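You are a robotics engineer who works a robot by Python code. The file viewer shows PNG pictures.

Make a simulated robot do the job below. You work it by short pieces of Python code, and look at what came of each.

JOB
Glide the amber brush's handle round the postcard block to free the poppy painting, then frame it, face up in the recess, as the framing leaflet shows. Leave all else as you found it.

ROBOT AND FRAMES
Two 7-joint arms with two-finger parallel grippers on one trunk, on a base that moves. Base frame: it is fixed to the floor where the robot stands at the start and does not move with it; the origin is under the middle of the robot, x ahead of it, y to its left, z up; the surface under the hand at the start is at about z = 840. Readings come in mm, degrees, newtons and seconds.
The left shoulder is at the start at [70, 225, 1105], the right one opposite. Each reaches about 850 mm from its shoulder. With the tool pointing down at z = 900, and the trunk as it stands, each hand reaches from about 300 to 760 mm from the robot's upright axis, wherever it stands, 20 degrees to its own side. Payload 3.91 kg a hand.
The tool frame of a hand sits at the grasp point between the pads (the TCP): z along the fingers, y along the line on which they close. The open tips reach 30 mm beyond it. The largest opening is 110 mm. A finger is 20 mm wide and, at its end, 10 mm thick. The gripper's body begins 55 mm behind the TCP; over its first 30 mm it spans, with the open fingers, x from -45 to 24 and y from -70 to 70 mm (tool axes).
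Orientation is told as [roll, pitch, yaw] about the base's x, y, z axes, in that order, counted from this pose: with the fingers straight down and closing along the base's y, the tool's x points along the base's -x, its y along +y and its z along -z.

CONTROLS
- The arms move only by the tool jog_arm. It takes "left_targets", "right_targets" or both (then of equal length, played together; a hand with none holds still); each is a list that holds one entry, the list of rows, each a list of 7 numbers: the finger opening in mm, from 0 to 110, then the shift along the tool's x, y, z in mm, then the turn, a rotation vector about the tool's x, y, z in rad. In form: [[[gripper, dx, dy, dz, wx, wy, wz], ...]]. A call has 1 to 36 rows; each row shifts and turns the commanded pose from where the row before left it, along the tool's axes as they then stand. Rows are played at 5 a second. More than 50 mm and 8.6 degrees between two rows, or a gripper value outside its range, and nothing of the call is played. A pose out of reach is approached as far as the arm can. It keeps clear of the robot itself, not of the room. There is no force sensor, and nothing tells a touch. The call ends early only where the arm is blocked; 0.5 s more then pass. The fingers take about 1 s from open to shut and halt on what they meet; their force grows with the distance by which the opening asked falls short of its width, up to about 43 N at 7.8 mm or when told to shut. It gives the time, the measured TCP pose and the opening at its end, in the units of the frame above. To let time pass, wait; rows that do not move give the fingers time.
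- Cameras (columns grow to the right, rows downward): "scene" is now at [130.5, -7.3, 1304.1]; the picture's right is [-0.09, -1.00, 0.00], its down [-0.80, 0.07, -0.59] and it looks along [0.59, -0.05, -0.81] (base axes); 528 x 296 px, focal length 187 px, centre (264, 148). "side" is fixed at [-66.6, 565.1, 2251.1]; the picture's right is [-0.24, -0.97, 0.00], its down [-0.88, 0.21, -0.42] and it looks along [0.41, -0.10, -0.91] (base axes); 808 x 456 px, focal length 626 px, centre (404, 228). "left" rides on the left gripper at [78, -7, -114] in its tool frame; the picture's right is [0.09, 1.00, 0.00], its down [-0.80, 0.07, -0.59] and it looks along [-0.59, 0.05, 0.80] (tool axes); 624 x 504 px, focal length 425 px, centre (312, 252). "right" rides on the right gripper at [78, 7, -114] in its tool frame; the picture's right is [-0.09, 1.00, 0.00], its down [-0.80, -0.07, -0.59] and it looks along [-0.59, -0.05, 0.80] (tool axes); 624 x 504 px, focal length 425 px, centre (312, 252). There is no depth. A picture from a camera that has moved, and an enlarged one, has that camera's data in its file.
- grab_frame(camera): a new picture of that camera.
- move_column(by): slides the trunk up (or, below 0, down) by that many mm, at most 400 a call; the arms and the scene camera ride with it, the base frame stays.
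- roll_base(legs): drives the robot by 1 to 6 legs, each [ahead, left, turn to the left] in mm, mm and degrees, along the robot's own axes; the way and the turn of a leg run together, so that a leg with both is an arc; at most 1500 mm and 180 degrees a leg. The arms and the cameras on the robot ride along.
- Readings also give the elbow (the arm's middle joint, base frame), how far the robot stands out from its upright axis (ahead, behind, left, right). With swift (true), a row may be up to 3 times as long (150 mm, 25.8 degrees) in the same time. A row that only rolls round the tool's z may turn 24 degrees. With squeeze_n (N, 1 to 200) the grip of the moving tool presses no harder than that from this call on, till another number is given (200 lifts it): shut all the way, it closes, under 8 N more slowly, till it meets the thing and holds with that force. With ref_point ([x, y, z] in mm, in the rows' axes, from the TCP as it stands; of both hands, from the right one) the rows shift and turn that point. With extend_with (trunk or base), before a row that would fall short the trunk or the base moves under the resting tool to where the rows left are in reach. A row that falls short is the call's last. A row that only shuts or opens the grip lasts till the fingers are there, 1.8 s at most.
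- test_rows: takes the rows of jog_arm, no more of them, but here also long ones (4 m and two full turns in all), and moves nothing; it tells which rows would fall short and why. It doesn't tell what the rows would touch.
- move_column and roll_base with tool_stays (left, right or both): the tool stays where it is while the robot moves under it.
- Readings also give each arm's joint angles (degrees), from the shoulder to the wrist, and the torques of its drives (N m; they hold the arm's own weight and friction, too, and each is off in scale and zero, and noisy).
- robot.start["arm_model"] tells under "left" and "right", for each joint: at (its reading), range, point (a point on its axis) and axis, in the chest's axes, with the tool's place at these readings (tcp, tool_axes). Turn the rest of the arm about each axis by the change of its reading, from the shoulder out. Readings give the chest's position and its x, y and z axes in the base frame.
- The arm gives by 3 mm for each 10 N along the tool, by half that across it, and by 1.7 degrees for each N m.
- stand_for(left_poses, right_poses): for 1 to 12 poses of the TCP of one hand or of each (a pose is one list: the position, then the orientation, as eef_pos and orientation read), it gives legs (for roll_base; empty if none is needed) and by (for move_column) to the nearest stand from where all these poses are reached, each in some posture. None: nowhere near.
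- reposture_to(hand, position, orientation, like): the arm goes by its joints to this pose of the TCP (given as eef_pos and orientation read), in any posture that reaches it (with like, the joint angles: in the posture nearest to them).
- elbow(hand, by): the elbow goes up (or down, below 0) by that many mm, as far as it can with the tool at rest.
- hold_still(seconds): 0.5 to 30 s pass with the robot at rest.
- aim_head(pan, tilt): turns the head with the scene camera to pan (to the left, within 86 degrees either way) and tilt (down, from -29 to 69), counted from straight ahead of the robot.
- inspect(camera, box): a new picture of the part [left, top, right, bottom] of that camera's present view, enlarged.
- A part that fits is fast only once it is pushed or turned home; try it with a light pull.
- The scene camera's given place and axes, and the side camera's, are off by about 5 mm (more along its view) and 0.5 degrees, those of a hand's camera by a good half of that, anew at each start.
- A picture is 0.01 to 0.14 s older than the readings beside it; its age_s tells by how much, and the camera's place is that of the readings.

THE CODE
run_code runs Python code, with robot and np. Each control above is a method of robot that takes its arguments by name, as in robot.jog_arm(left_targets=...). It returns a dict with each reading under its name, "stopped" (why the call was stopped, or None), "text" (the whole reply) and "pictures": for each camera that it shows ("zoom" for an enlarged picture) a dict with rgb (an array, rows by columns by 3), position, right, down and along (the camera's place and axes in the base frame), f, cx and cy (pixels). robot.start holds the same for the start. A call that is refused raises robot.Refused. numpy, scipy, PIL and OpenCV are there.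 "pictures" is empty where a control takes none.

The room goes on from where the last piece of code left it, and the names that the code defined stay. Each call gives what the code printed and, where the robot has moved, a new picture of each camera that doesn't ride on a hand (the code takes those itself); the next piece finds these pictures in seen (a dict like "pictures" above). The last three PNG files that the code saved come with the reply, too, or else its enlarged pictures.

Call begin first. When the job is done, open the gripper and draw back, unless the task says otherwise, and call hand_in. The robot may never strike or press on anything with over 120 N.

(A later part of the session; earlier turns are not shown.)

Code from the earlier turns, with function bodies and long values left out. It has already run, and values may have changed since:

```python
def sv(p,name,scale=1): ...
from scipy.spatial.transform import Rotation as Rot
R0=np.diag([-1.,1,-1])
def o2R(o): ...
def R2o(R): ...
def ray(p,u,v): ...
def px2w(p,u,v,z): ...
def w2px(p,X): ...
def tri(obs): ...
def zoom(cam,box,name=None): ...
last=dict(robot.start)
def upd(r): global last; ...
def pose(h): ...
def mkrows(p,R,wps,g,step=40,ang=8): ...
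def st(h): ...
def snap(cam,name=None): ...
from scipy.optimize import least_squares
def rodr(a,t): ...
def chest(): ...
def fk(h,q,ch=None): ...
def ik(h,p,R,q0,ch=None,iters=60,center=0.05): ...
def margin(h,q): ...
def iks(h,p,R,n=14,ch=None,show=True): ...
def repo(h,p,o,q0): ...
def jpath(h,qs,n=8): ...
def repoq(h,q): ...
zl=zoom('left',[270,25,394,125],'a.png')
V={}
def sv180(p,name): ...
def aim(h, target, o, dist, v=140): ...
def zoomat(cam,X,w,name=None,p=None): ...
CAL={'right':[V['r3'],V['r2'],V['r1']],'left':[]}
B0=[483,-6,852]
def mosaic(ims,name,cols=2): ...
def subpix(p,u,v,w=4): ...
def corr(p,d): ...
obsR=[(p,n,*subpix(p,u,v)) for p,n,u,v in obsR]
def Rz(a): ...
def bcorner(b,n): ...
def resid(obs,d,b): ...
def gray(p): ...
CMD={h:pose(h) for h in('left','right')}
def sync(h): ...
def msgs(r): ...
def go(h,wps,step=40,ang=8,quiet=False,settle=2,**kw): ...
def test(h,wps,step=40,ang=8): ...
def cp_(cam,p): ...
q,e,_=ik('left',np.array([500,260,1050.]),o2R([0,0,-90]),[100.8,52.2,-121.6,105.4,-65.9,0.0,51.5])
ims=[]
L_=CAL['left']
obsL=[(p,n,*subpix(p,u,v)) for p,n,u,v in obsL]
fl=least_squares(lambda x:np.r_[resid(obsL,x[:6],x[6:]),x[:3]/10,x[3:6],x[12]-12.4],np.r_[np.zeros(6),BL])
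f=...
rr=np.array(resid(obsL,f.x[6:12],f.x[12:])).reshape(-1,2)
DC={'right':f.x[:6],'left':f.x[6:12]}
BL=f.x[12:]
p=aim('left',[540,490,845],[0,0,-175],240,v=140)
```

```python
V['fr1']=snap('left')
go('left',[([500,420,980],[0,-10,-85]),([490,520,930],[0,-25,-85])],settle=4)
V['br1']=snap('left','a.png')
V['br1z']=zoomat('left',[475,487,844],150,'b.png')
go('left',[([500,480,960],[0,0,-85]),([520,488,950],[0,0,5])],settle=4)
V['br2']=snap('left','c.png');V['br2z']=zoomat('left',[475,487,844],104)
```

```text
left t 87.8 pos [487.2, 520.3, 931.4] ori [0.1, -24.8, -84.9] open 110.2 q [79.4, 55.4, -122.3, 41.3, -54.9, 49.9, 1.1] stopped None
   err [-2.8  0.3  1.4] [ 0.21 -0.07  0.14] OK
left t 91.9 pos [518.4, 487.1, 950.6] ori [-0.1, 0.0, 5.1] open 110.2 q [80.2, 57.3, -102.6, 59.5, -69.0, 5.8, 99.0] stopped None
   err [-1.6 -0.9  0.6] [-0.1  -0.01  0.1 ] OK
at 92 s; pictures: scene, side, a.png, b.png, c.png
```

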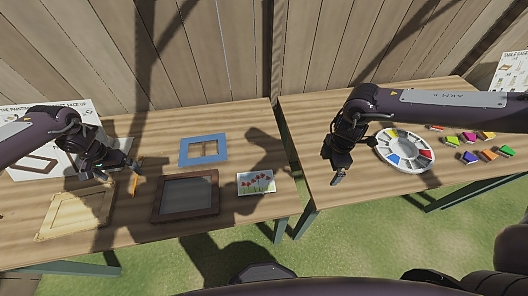

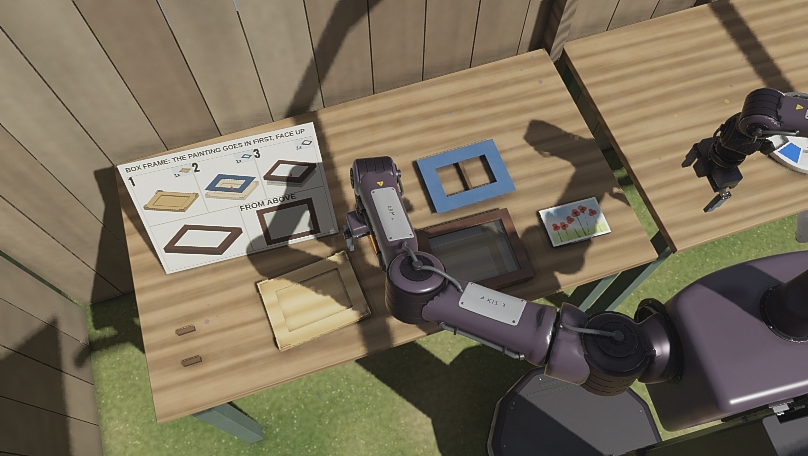

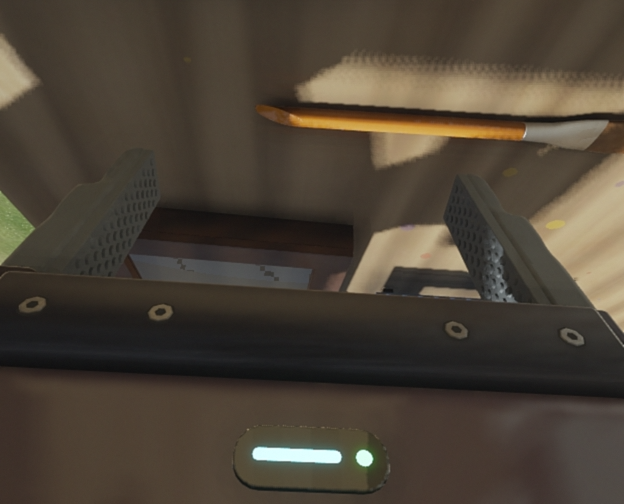

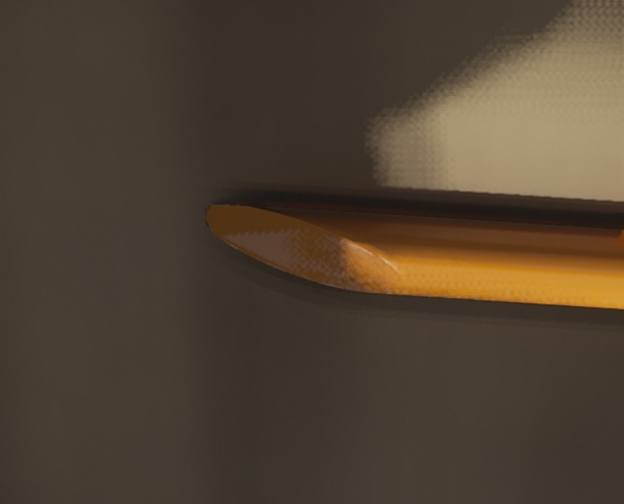

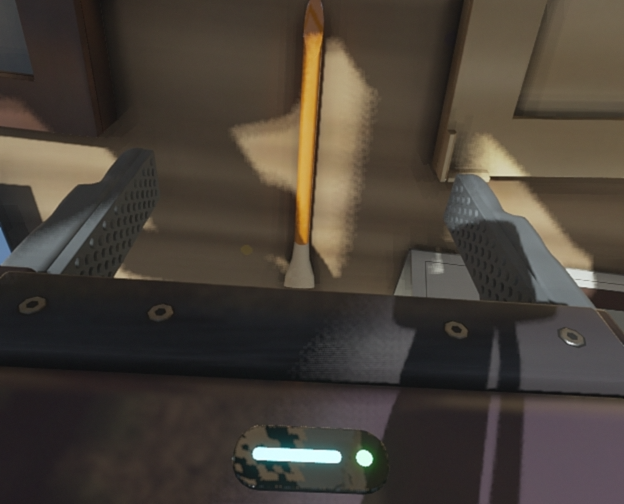

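```python
cl=lambda p:corr(p,DC['left']); cr=lambda p:corr(p,DC['right'])
print('tip',tri([(cl(zl),314,77),(cl(V['br1z']),206,215),(cl(V['br2']),315,-0.5)]))
print('ferrule',tri([(cl(V['l1']),334,261),(cl(V['br1']),525,132),(cl(V['br2']),302,244)]))
print('bevel top',tri([(cl(zl),316,343),(cl(V['br1z']),400,280)]))
for uv in((315,2),(312,60),(308,150),(302,244)): print(px2w(cl(V['br2']),*uv,844))
print('diam',np.linalg.norm(px2w(cl(zl),274,450,844)-px2w(cl(zl),358,450,844)))
Xb=px2w(cl(V['br1']),353,226,839.6);print(Xb)
for z in (855,860,865): print(z,w2px(cl(V['br1']),[Xb[0],Xb[1],z]))
Xb=px2w(cr(V['r2']),565,172,839.6);print(Xb)
for z in (855,860,865): print(z,w2px(cr(V['r2']),[Xb[0],Xb[1],z]))
sv(V['br2z'],'a.png');sv(V['fr1'],'b.png')
```

```text
tip (array([466.12, 482.36, 840.41]), [0.8, 0.69, 1.2])
ferrule (array([598.66, 498.29, 845.89]), [1.45, 0.83, 1.14])
bevel top (array([488.87, 485.72, 849.46]), [0.23, 0.23])
[467.5  481.54 844.  ]
[491.65 484.48 844.  ]
[537.2  490.37 844.  ]
[599.86 497.32 844.  ]
diam 9.070705906204685
[539.17 387.23 839.6 ]
855 [353.21 244.79]
860 [353.28 251.1 ]
865 [353.36 257.51]
[546.18 150.26 839.6 ]
855 [568.37 194.91]
860 [569.48 202.43]
865 [570.59 210.  ]
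at 92 s; pictures: a.png, b.png
```

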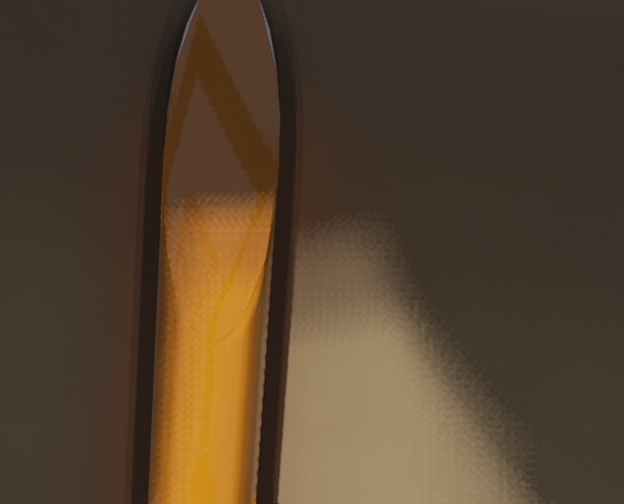

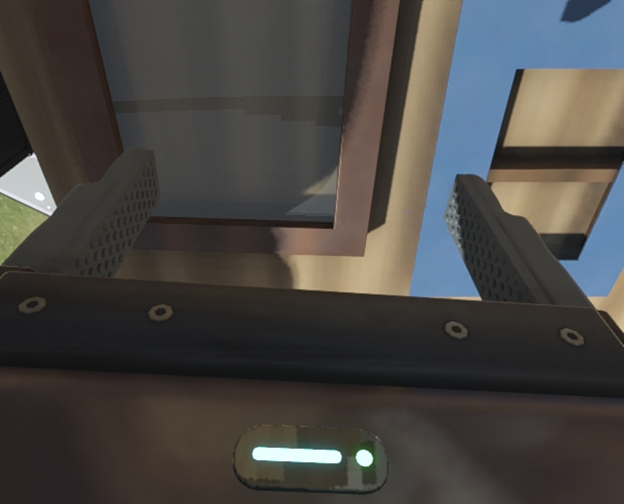

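```python
BR0=dict(tip=np.array([466.1,482.2,840]),yaw=6.8)
gp=BR0['tip']+Rz(6.8)@np.array([48,0,0.])
go('left',[([gp[0]+1,gp[1],920],[0,0,6.8],34),([gp[0]+1,gp[1],880],[0,0,6.8],34,15)],settle=4)
p=snap('left','a.png');q=cl(p)
for s in (0,23,48,90,133): print(s,w2px(q,BR0['tip']+Rz(6.8)@np.array([s,0,4.5 if s else 0])))
zoom('left',[210,0,420,170],'b.png');
```

```text
left t 93.6 pos [514.4, 485.1, 879.6] ori [0.0, -0.1, 6.9] open 33.6 q [70.9, 52.0, -102.3, 51.4, -60.7, 7.1, 99.5] stopped None
   err [-0.36 -2.78 -0.4 ] [ 0.01 -0.1   0.1 ] OK
0 [321.46  32.74]
23 [315.07 107.71]
48 [309.15 172.89]
90 [301.29 259.43]
133 [295.13 327.26]
at 94 s; pictures: scene, side, a.png, b.png
```

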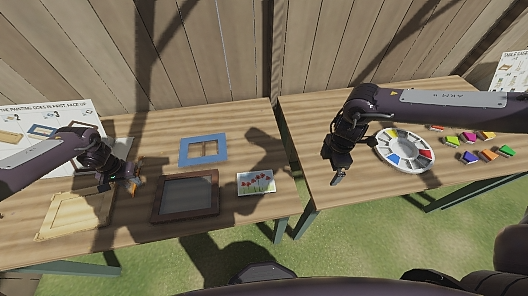

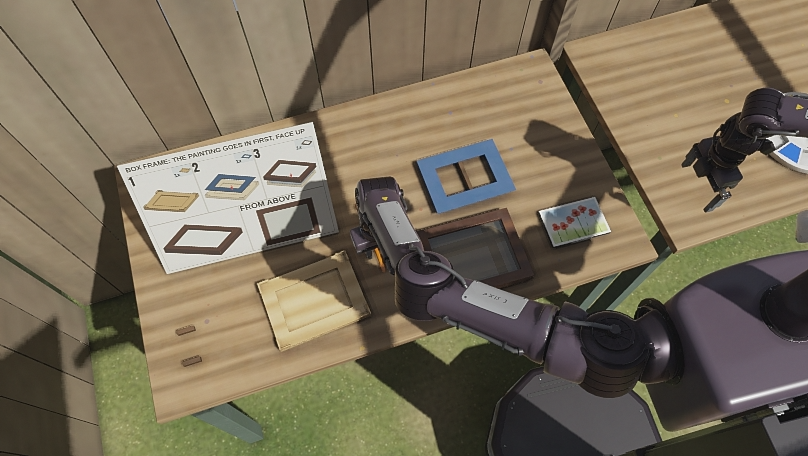

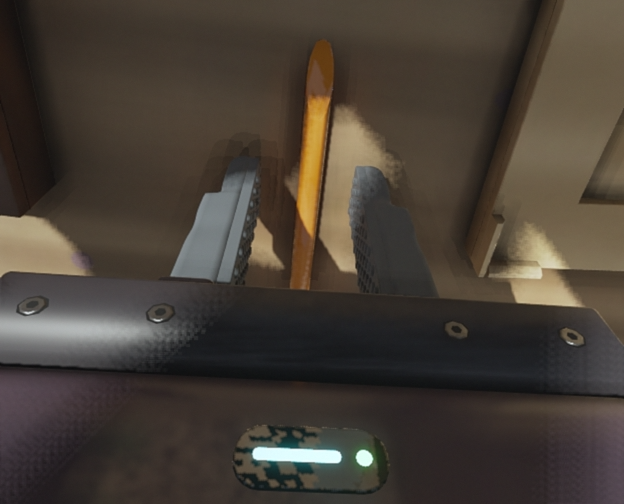

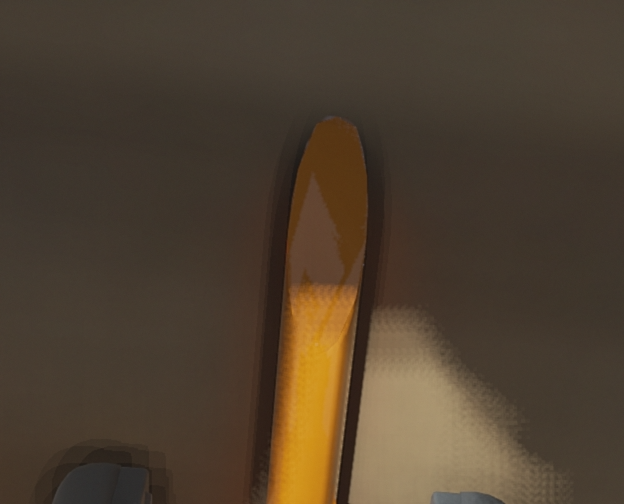

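```python
x0,y0=gp[0]+1.5,gp[1]+1.8
for z in (874,872,871,870,869,868,867):
    r=go('left',[([x0,y0,z],[0,0,6.8],34)],quiet=True,settle=3)
    print(z,last['left_eef_pos'],last['left_orientation'],last['left_joint torques'])
    if last['left_eef_pos'][2]-z>1.3: break
p=snap('left','a.png')
```

```text
874 [514.1, 486.8, 875.1] [0.0, -0.1, 6.9] [17.8, 3.73, 5.43, -1.98, -0.04, 0.13, -0.07]
872 [515.0, 488.8, 873.0] [0.0, -0.1, 6.9] [17.6, 4.2, 5.21, -1.37, -0.03, 0.06, -0.05]
871 [514.8, 488.7, 872.6] [0.0, -0.1, 6.9] [17.0, 3.46, 5.26, -1.89, -0.02, 0.15, -0.1]
at 96 s; pictures: scene, side, a.png
```

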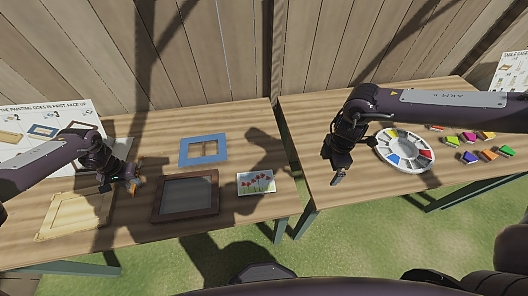

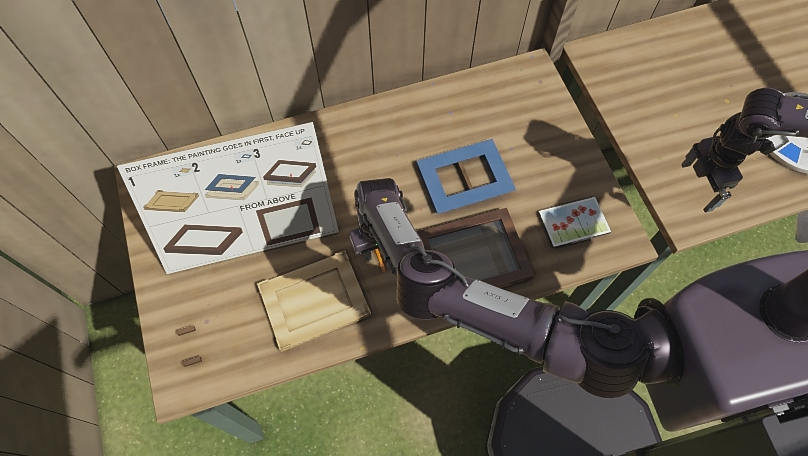

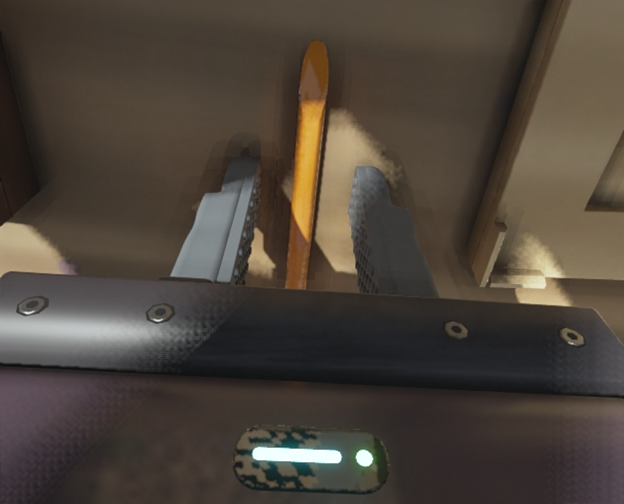

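```python
for z in (870,869,868,867,866):
    r=go('left',[([x0,y0,z],[0,0,6.8],34)],quiet=True,settle=3)
    print(z,last['left_eef_pos'],last['left_orientation'],last['left_joint torques'],last['chest position'])
    if last['left_eef_pos'][2]-z>2.6: break
p=snap('left','a.png')
```

```text
870 [514.1, 487.3, 870.5] [0.0, -0.1, 6.9] [18.04, 4.04, 5.4, -1.6, 0.0, 0.09, -0.08] [6.3, 0.2, 1350.9]
869 [513.9, 488.1, 869.8] [0.0, -0.1, 6.9] [16.89, 4.26, 5.02, -1.48, -0.14, 0.11, -0.06] [6.3, 0.1, 1350.9]
868 [513.9, 488.1, 869.8] [0.0, 0.0, 6.9] [16.72, 3.9, 4.67, -2.19, 0.27, -0.1, -0.13] [5.1, 0.1, 1350.5]
867 [513.9, 488.1, 869.8] [0.0, 0.0, 6.9] [16.15, 3.83, 4.4, -2.06, 0.45, -0.17, -0.08] [4.7, -0.2, 1350.5]
at 100 s; pictures: scene, side, a.png
```

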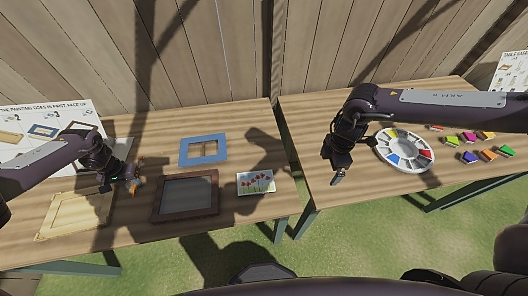

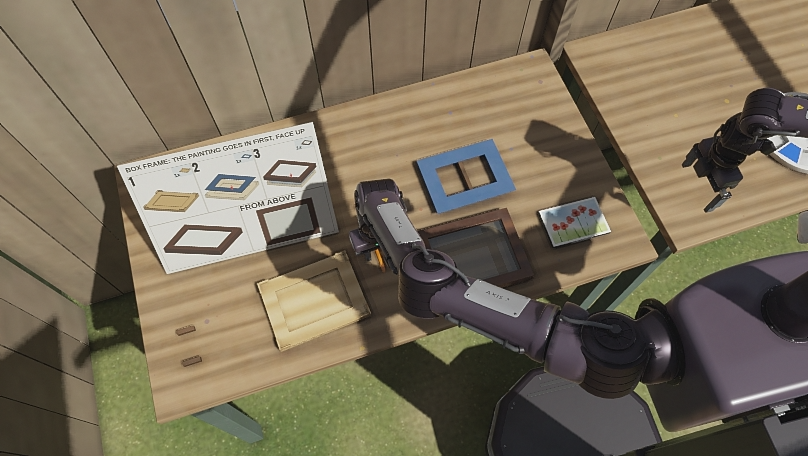

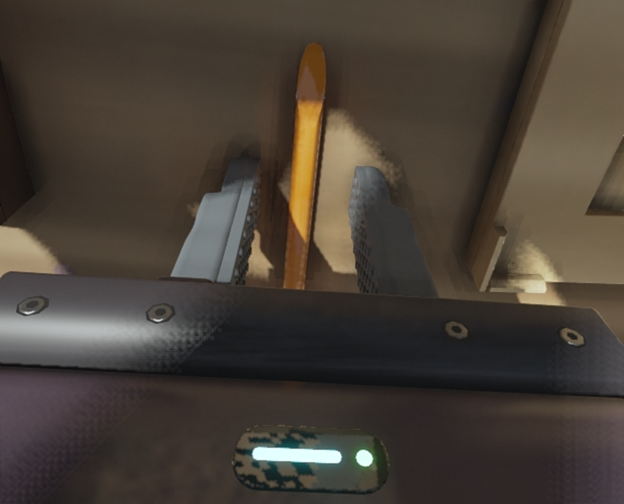

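```python
go('left',[([x0,y0,870.3],[0,0,6.8],34)],settle=3)
go('left',[([x0,y0,870.3],[0,0,6.8],14)],settle=3,quiet=True)
go('left',[([x0,y0,870.3],[0,0,6.8],0)],settle=4)
BR0['tcp']=CMD['left'][0].copy();BR0['meas']=pose('left')
g1=zoom('left',[260,15,364,99])
go('left',[([x0,y0,880],[0,0,6.8],0,5),([x0,y0,930],[0,0,6.8],0,20)],settle=3)
p=snap('left','a.png');g2=zoom('left',[260,15,364,99]);mosaic([g1['rgb'],g2['rgb']],'b.png')
```

```text
left t 101.3 pos [515.6, 490.0, 871.4] ori [0.0, -0.1, 6.9] open 34.0 q [69.7, 50.6, -102.4, 48.5, -59.8, 8.1, 98.4] stopped None
   err [0.34 0.32 1.1 ] [ 0.01 -0.1   0.1 ] OK
left t 104.3 pos [515.5, 490.1, 870.9] ori [-0.1, 0.0, 6.9] open 7.2 q [69.6, 50.5, -102.4, 48.2, -59.9, 8.3, 98.3] stopped None
   err [0.24 0.42 0.6 ] [-0.1  -0.01  0.1 ] OK
left t 106.3 pos [514.3, 490.6, 930.7] ori [-0.1, 0.0, 6.9] open 7.2 q [79.5, 56.9, -104.9, 58.8, -66.3, 7.0, 101.1] stopped None
   err [-0.96  0.92  0.7 ] [-0.1  -0.01  0.1 ] OK
at 106 s; pictures: scene, side, a.png, b.png
```

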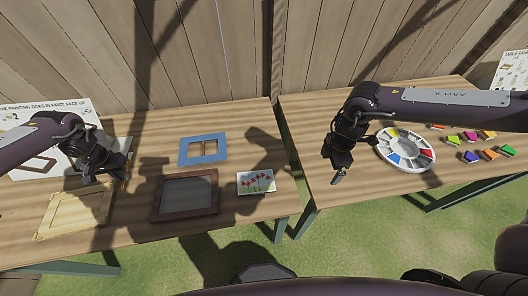

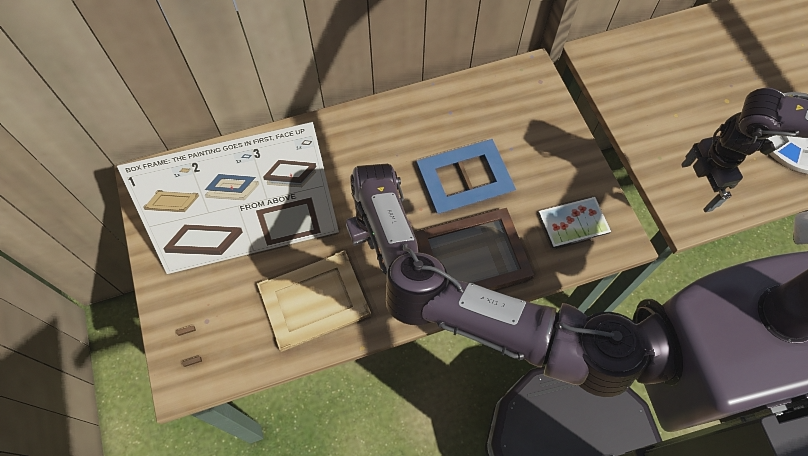

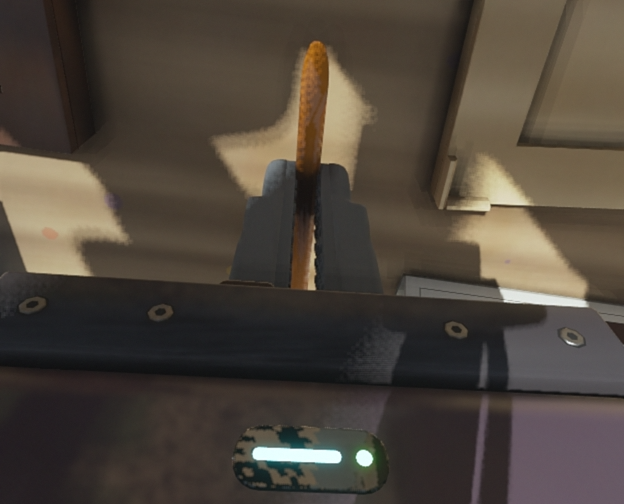

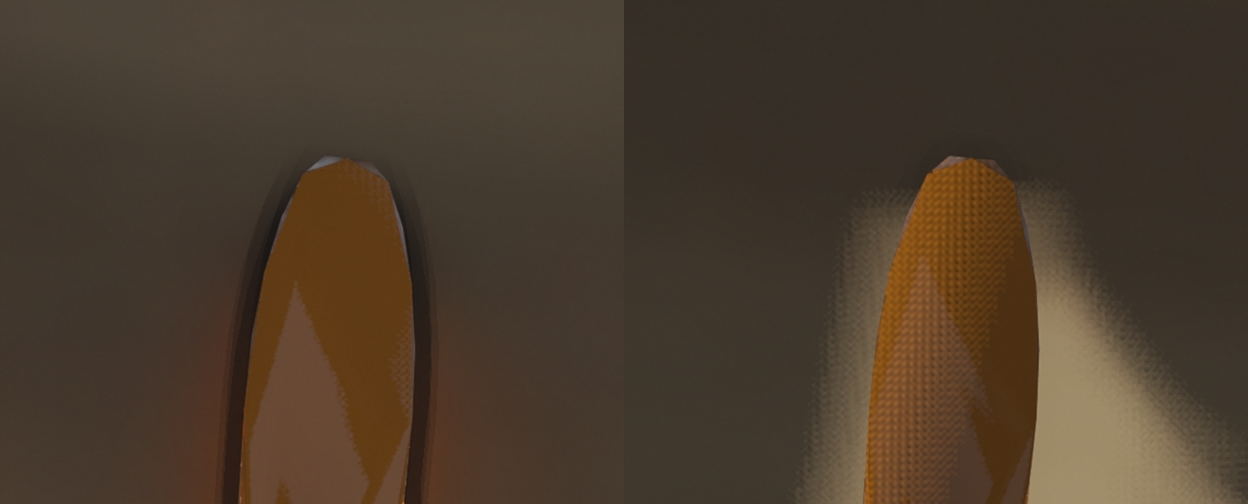

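```python
def toolray(h,p,u,v):
    o,d=ray(corr(p,DC[h]),u,v);P,R=pose(h);return R.T@(o-P),R.T@d
o,d=toolray('left',g2,345,156);TIP=o+d*(30.5-o[2])/d[2];print('tip in tool',TIP)
def bpt(x,y,z=0,b=None):
    b=BL if b is None else b
    return np.array([b[0],b[1],b[2]+z])+Rz(b[3])@np.array([x,y,0.])
OH=[0,-50,92]
ph=bpt(0,-75.5);ph[2]=868.5;print(ph)
test('right',[([480,-160,930],OH),(ph+[0,0,25],OH),(ph,OH),(ph+Rz(2)@[0,-45,0],OH)])
r=go('right',[([480,-160,930],OH),(ph+[0,0,22],OH,110,20)],settle=4)
p=snap('right','a.png');q=cr(p)
for n in('NR','FR','NL','FL'): print(n,w2px(q,bcorner(BL,n)))
```

```text
tip in tool [47.81  1.26 30.5 ]
[483.88 -79.29 868.5 ]
every row is in reach
right t 109.5 pos [483.0, -80.1, 891.0] ori [0.2, -50.0, 91.7] open 110.1 q [67.9, 41.1, -110.4, 79.5, -21.2, 29.6, 41.9] stopped None
   err [-0.88 -0.81  0.5 ] [-0.    0.13 -0.15] OK
NR [453.05 100.86]
FR [144.15 126.92]
NL [392.91 195.39]
FL [244.75 206.06]
at 110 s; pictures: scene, side, a.png
```

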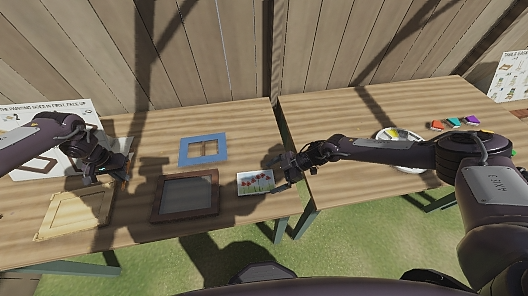

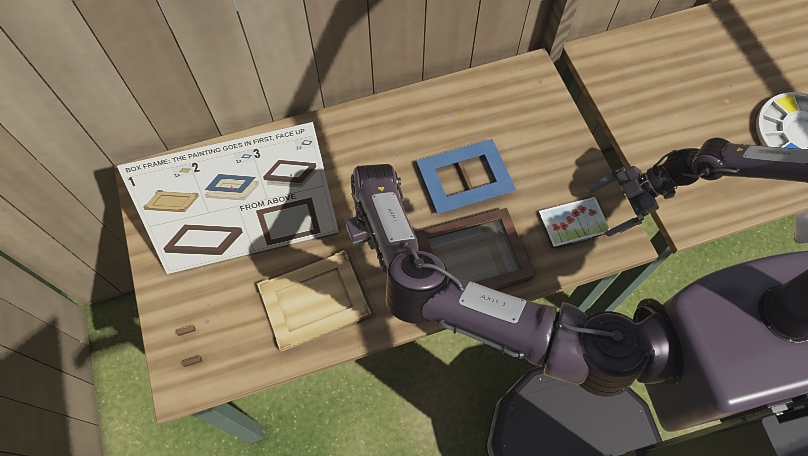

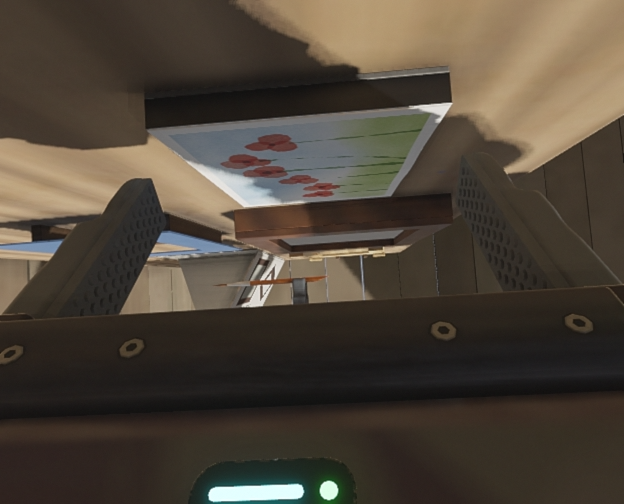

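```python
r=go('right',[(ph+[0.5,0,0],OH,110,6)],settle=4)
p=snap('right','a.png')
r=go('right',[(ph+[0.5,0,0],OH,104)],settle=3,quiet=True)
r=go('right',[(ph+[0.5,0,0],OH,85)],settle=6,squeeze_n=18)
p=snap('right','b.png')
```

```text
right t 111.2 pos [484.2, -79.2, 868.4] ori [0.2, -50.0, 91.7] open 110.1 q [64.8, 37.7, -110.9, 73.6, -19.2, 31.2, 40.7] stopped None
   err [-0.18  0.09 -0.1 ] [-0.    0.13 -0.15] OK
right t 114.6 pos [484.1, -79.1, 868.1] ori [0.1, -49.7, 91.8] open 99.8 q [64.9, 37.6, -111.0, 73.7, -19.3, 30.9, 40.6] stopped None
   err [-0.28  0.19 -0.4 ] [-0.3   0.05 -0.12] OK
at 115 s; pictures: scene, side, a.png, b.png
```

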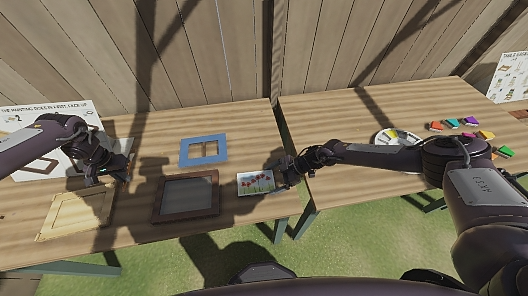

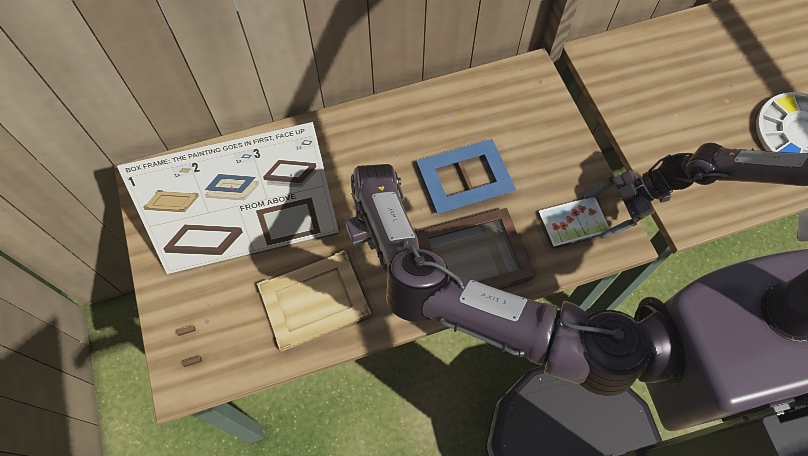

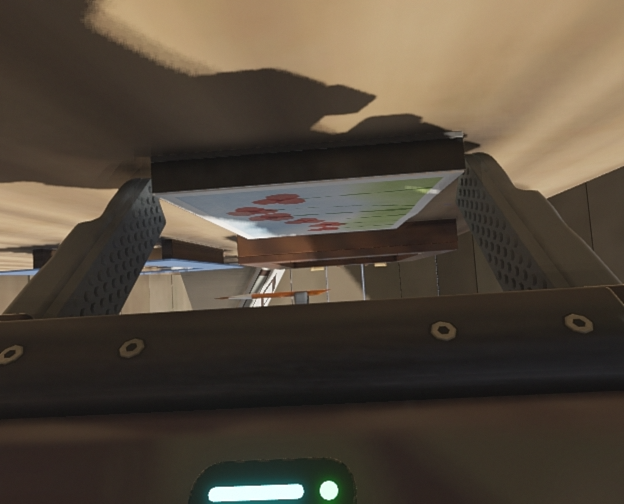

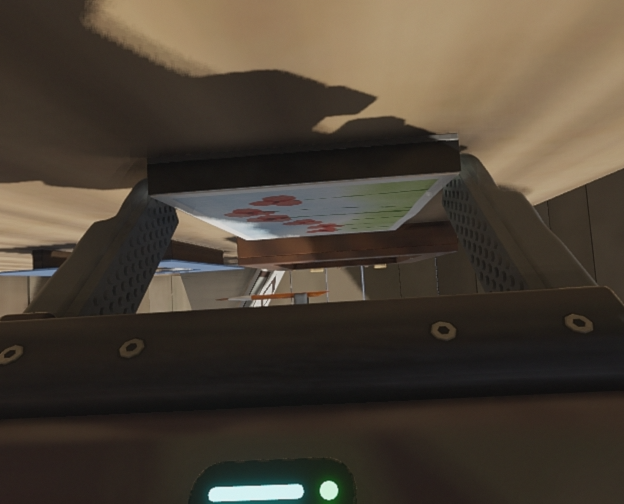

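```python
BL0=BL.copy()
ph2=ph+[0.5,0,0]+Rz(2)@[0,-45,0]
r=go('right',[(ph2,OH,85,5)],settle=4)
p=snap('right','a.png')
BL=BL0.copy();BL[:2]+=(np.array([1.0,0,0])+Rz(2)@[0,-45,0])[:2];BL[4:6]=[100,150];print(BL)
TILT=7.0
def cutpose(x,y,dz,psi,tilt=None):
    # tip at block coords (x,y), dz above pad top; psi = yaw relative to the block
    tilt=TILT if tilt is None else tilt
    R=Rz(psi+BL[3])@Rot.from_euler('y',-tilt,degrees=True).as_matrix()@R0
    return bpt(x,y,dz)-R@TIP,R
P,R=cutpose(-42,0,0,-180);print(P,R[:,0])
def pathA(d=8,dz=0):
    return [(-50+d,0,dz,-180),(-50+d,75-d-6,dz,-180),(-50+d,75-d,dz,-225),(-50+d+6,75-d,dz,-262),(50-d-6,75-d,dz,-262),(50-d,75-d,dz,-310),(50-d,75-d-6,dz,-335),(50-d,-10,dz,-335)]
wp=[([480,300,950],[0,0,-90]),cutpose(-70,0,40,-180)]+[cutpose(*a) for a in pathA()]
test('left',wp)
```

```text
right t 117.9 pos [485.8, -124.1, 869.9] ori [0.2, -49.6, 91.9] open 99.8 q [65.6, 41.7, -111.7, 73.1, -20.4, 34.9, 37.7] stopped None
   err [-0.15  0.16  1.4 ] [-0.4   0.12  0.05] OK
[483.82 -48.81 852.22   1.99 100.   150.    12.61]
[398.09 -50.53 888.32] [ 0.99  0.03 -0.12]
every row is in reach
at 118 s; pictures: scene, side, a.png
```

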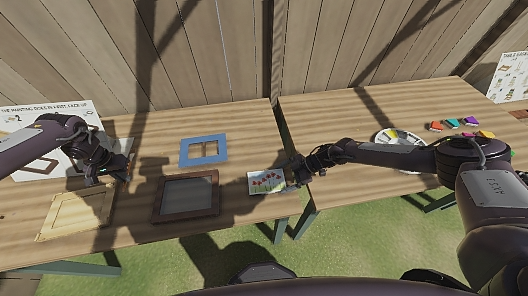

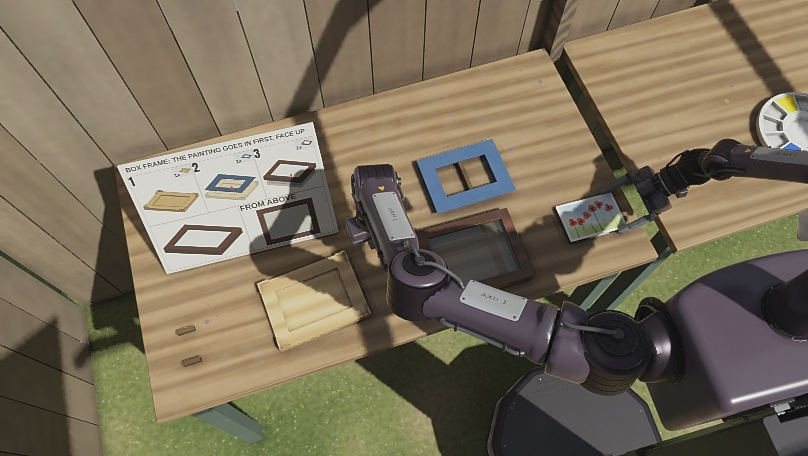

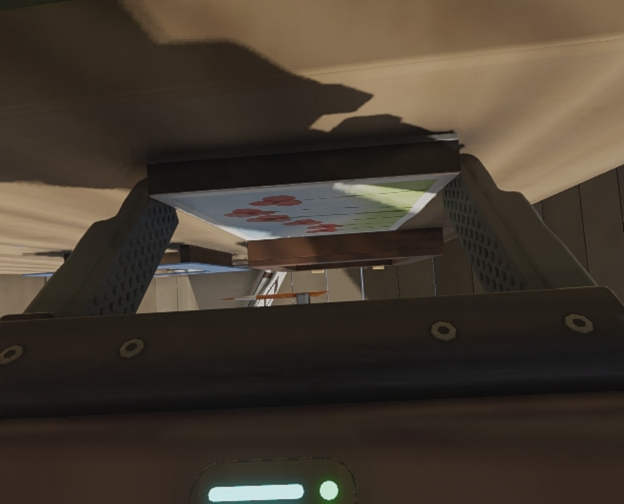

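```python
for dz in (-1,-2,-2.8):
    r=go('right',[(ph2+[0,0,dz],OH,85)],settle=3,quiet=True);print(dz,last['right_eef_pos'],last['right_orientation'])
r=go('left',[([500,420,960],[0,0,-10]),([480,280,960],[0,0,-90]),([420,80,950],[0,0,-170]),cutpose(-66,0,25,-180)],settle=4)
pl=snap('left','a.png');pr=snap('right','b.png')
```

```text
-1 [486.2, -123.4, 868.7] [0.1, -49.7, 91.9]
-2 [486.2, -123.5, 868.6] [0.1, -49.7, 91.9]
-2.8 [486.3, -123.5, 868.6] [0.1, -49.8, 91.9]
MSG ['stopped in row 25 (left hand): the arm was blocked; the commanded pose is now the measured one']
STOPPED stopped in row 25 (left hand): the arm was blocked; the commanded pose is now the measured one
left t 126.0 pos [420.7, 96.8, 953.8] ori [-12.8, 2.8, -169.9] open 0.0 q [91.8, 15.1, -119.6, 97.3, -73.6, -4.3, 2.4] stopped stopped in row 25 (left hand): the arm was blocked; the commanded pose is now the measured one
   err [ 46.59 148.17  40.48] [13.77 -8.36  7.58] NOT OK
at 126 s; pictures: scene, side, a.png, b.png
```

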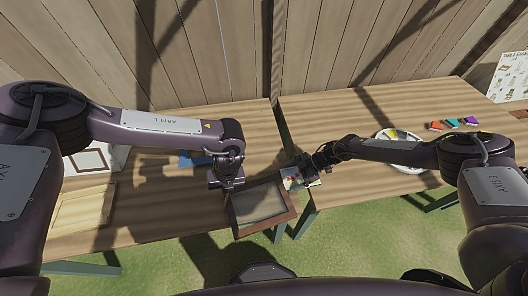

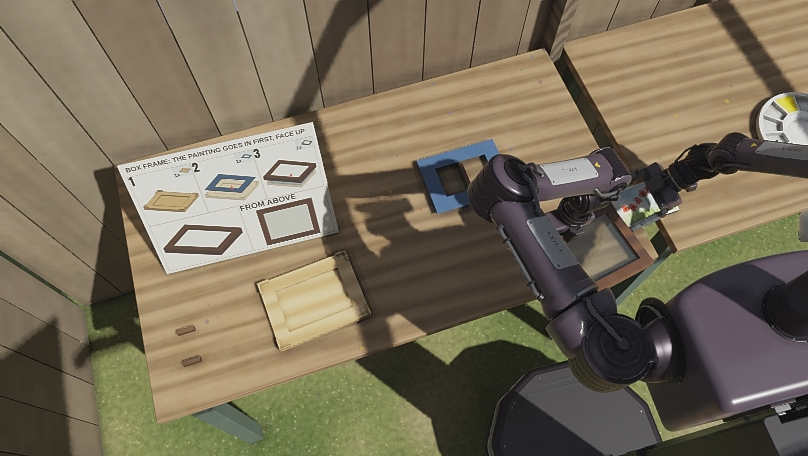

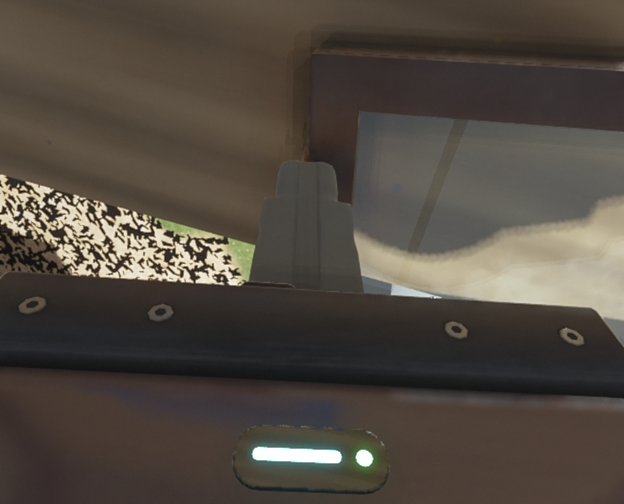

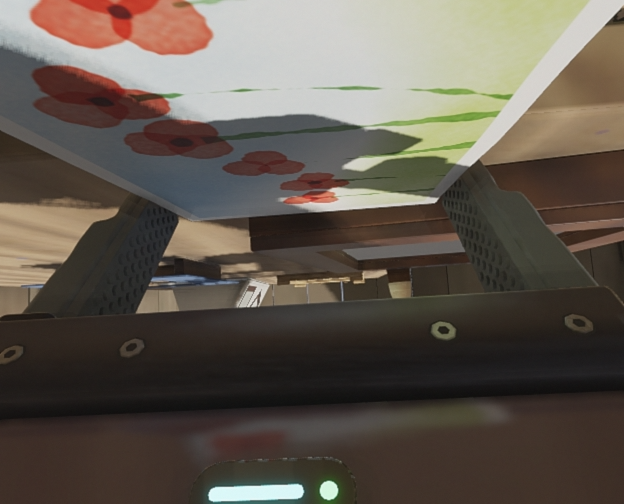

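```python
print(r['text'])
zoom('scene',[195,135,335,245],'a.png')
zoom('side',[500,150,720,310],'b.png')
zoom('left',[250,105,354,189],'c.png');
```

```text
time: 126.0
left_eef_pos: [420.7, 96.8, 953.8]
left_orientation: [-12.8, 2.8, -169.9]
left_opening: 0.0
left_joint angles: [91.8, 15.1, -119.6, 97.3, -73.6, -4.3, 2.4]
left_joint torques: [18.24, -2.64, 7.63, -0.62, -0.28, -0.02, -0.06]
left_elbow: [366.7, 285.9, 1350.5]
right_eef_pos: [490.0, -154.9, 866.9]
right_orientation: [0.0, -47.9, 94.9]
right_opening: 100.0
right_joint angles: [68.3, 41.7, -114.9, 70.2, -22.9, 38.8, 34.2]
right_joint torques: [14.25, 0.33, 5.92, 1.47, 0.37, 0.92, 0.09]
right_elbow: [284.5, -410.6, 1261.8]
left joints allow a turn about the tool's z of: [180.0, -170.0]
trunk travel left (down, up): [-850.0, 90.0]
robot x, y, heading: [4.3, -1.7, 0.1]
stands out: [559.0, 265.0, 354.0, 489.0]
chest position: [6.9, -2.4, 1353.3]
chest axes: [[1.0, -0.0011, -0.0048], [0.0011, 1.0, 0.0025], [0.0048, -0.0025, 1.0]]
head pan, tilt: [-5.3, 53.4]
stopped in row 25 (left hand): the arm was blocked; the commanded pose is now the measured one
at 126 s; pictures: a.png, b.png, c.png
```

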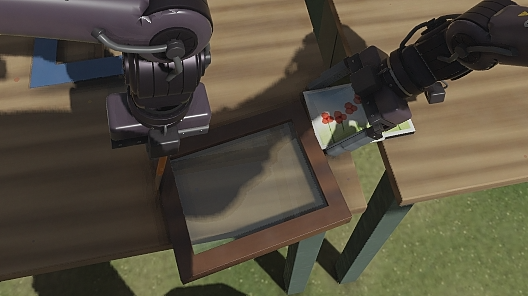

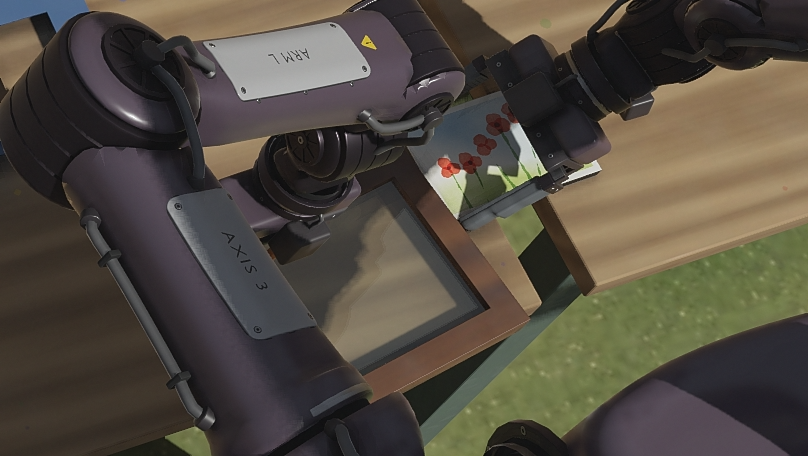

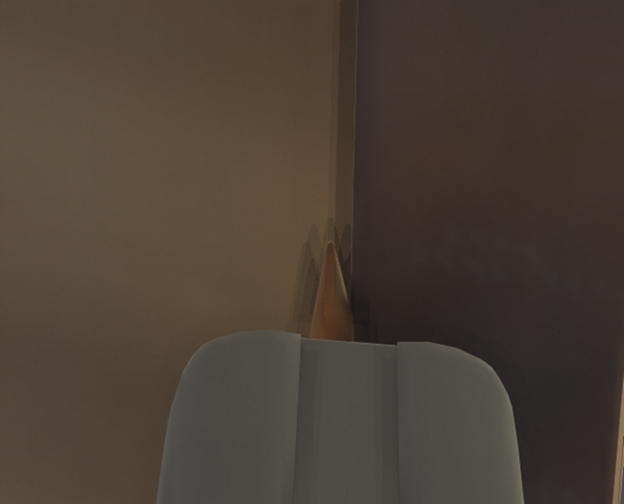

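```python
sync('left');sync('right')
r=go('left',[([421,110,1000],[0,0,-170],0,20),([400,130,1000],[0,0,-170],110)],settle=4)
V['m1']=snap('left','a.png')
st('right')
zoom('scene',[195,135,335,245],'b.png')
zoom('side',[500,150,720,310],'c.png');
```

```text
left t 128.8 pos [399.8, 135.9, 998.6] ori [2.3, -0.4, -169.9] open 109.6 q [96.7, 38.9, -116.1, 114.5, -65.5, -3.7, -6.5] stopped None
   err [-0.2  5.9 -1.4] [-2.33 -0.01  0.11] NOT OK
right t 128.8 pos [486.9, -151.2, 867.4] ori [-0.1, -48.0, 94.8] open 99.9 q [67.9, 41.8, -114.6, 70.2, -22.6, 38.8, 34.3] stopped None
at 130 s; pictures: scene, side, a.png, b.png, c.png
```

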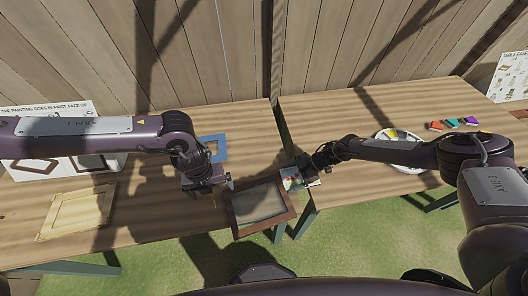

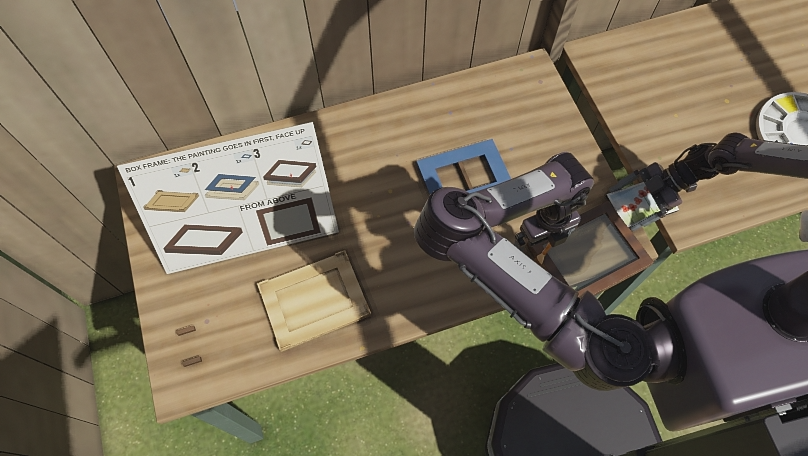

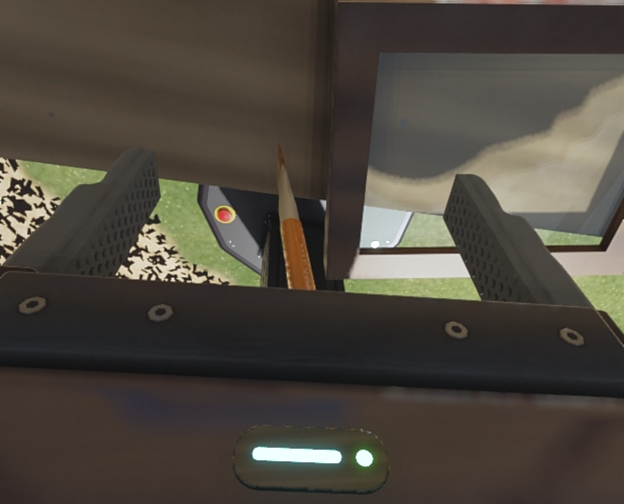

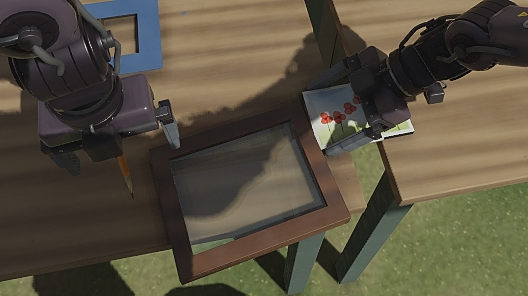

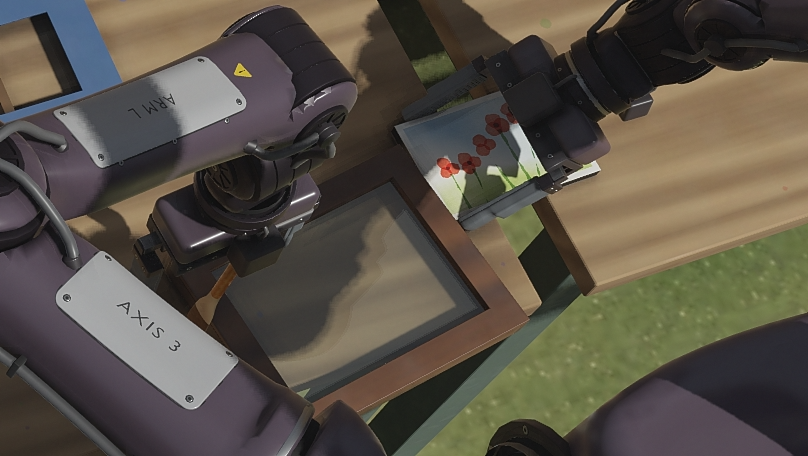

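```python
zs=zoom('scene',[190,150,260,215],'a.png');zd=zoom('side',[505,195,625,285],'b.png');zl2=zoom('left',[190,125,400,295],'c.png')
print(zs['rgb'].shape,zd['rgb'].shape)
print(last['left_joint torques'])
P,R=pose('left')
q=cl(V['m1'])
for nm,uv in(('hair',(279,143)),('ferr',(290,220)),('handle',(302,288))):
    o,d=ray(q,*uv)
    print(nm,[ (s,(o+d*s).round(0).tolist()) for s in (140,190,240,290)])
```

```text
(296, 528, 3) (456, 808, 3)
[15.63, -1.17, 7.41, -0.2, 0.19, 0.03, -0.08]
hair [(140, [420.0, 150.0, 984.0]), (190, [401.0, 147.0, 937.0]), (240, [382.0, 144.0, 891.0]), (290, [364.0, 141.0, 845.0])]
ferr [(140, [400.0, 141.0, 995.0]), (190, [374.0, 135.0, 953.0]), (240, [347.0, 129.0, 910.0]), (290, [321.0, 123.0, 868.0])]
handle [(140, [383.0, 133.0, 1008.0]), (190, [351.0, 125.0, 971.0]), (240, [319.0, 116.0, 933.0]), (290, [287.0, 107.0, 896.0])]
at 133 s; pictures: a.png, b.png, c.png
```

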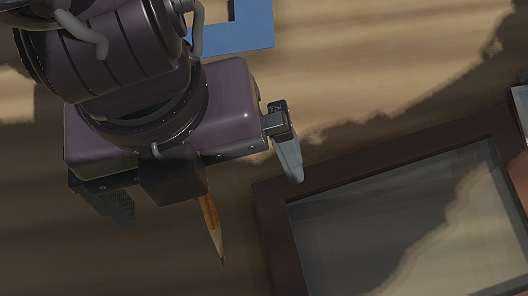

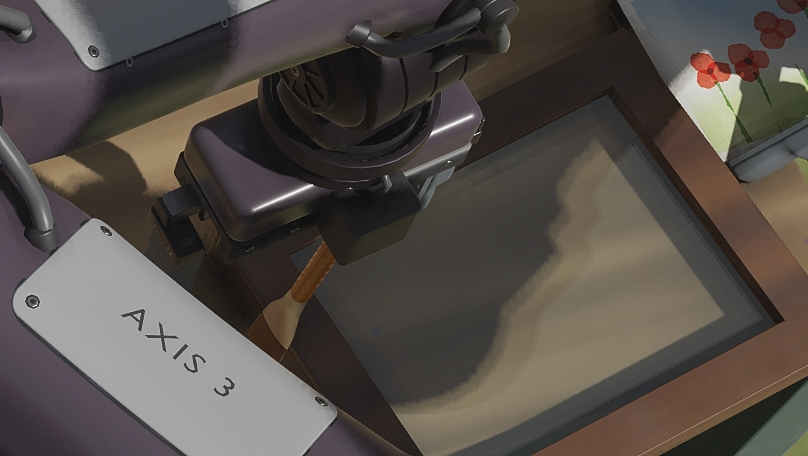

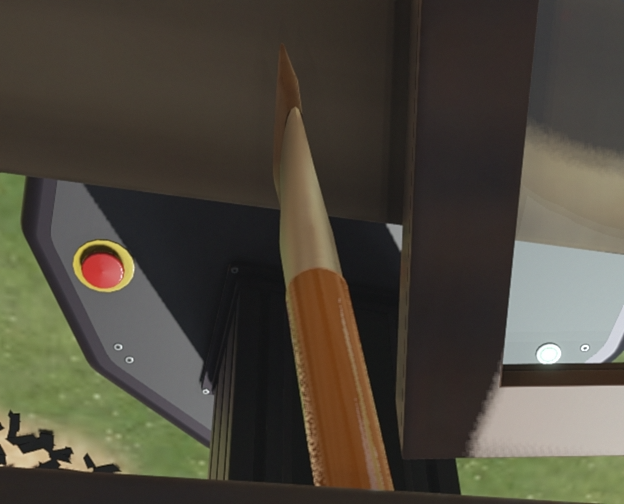

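```python
Xf,e=tri([(cl(zl2),315,277),(zs,214,229),(zd,298,299)]);print('ferrule',Xf,e)
Xh,e=tri([(cl(zl2),282,48),(zs,224,266)]);print('hair',Xh,e)
Xg,e=tri([(cl(zl2),352,487),(zs,206,197)]);print('handle',Xg,e)
P,R=pose('left')
d=(Xf-Xh)/np.linalg.norm(Xf-Xh);print(np.linalg.norm(Xf-Xh),d)
print('tool: ferrule',R.T@(Xf-P),'hair',R.T@(Xh-P),'tip',R.T@(Xf+133*d-P))
for nm,(u0,v0,u1,v1) in dict(a=(287,290,346,290),b=(312,484,388,484)).items():
    w=u1-u0;dep=9.07*zl2['f']/w;o,dd=ray(cl(zl2),(u0+u1)/2,v0);X=o+dd*dep/(dd@zl2['along']);print(nm,X,R.T@(X-P))
```

```text
ferrule [375.47 134.4  953.82] [1.59, 2.9, 2.19]
hair [375.3  142.24 871.58] [3.23, 3.23]
handle [ 377.09  130.08 1001.58] [1.07, 1.07]
82.61249525451771 [ 0.   -0.09  1.  ]
tool: ferrule [-23.91  -4.59  44.8 ] hair [-22.12 -15.63 126.65] tip [-26.78  13.19 -86.98]
a [371.14 131.44 949.76] [-28.66  -2.61  48.97]
b [ 376.94  129.15 1000.4 ] [-23.7    2.7   -1.52]
at 133 s; pictures: none, as the robot has not moved
```

```python
sync('left');sync('right')
r=go('left',[([410,150,1020],[0,0,-170],110,8),([480,260,1020],[0,0,-170],110,10)],settle=4)
V['m2']=snap('left','a.png')
zs=zoom('scene',[215,150,345,245],'b.png');zd=zoom('side',[520,150,720,310],'c.png');print(zs['rgb'].shape)
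```

```text
left t 139.4 pos [480.1, 262.0, 1021.3] ori [0.0, 0.0, -169.9] open 109.6 q [102.8, 48.9, -121.0, 99.7, -67.6, 4.5, -30.5] stopped None
   err [0.1 2.  1.3] [0.  0.  0.1] OK
(296, 528, 3)
at 140 s; pictures: scene, side, a.png, b.png, c.png
```

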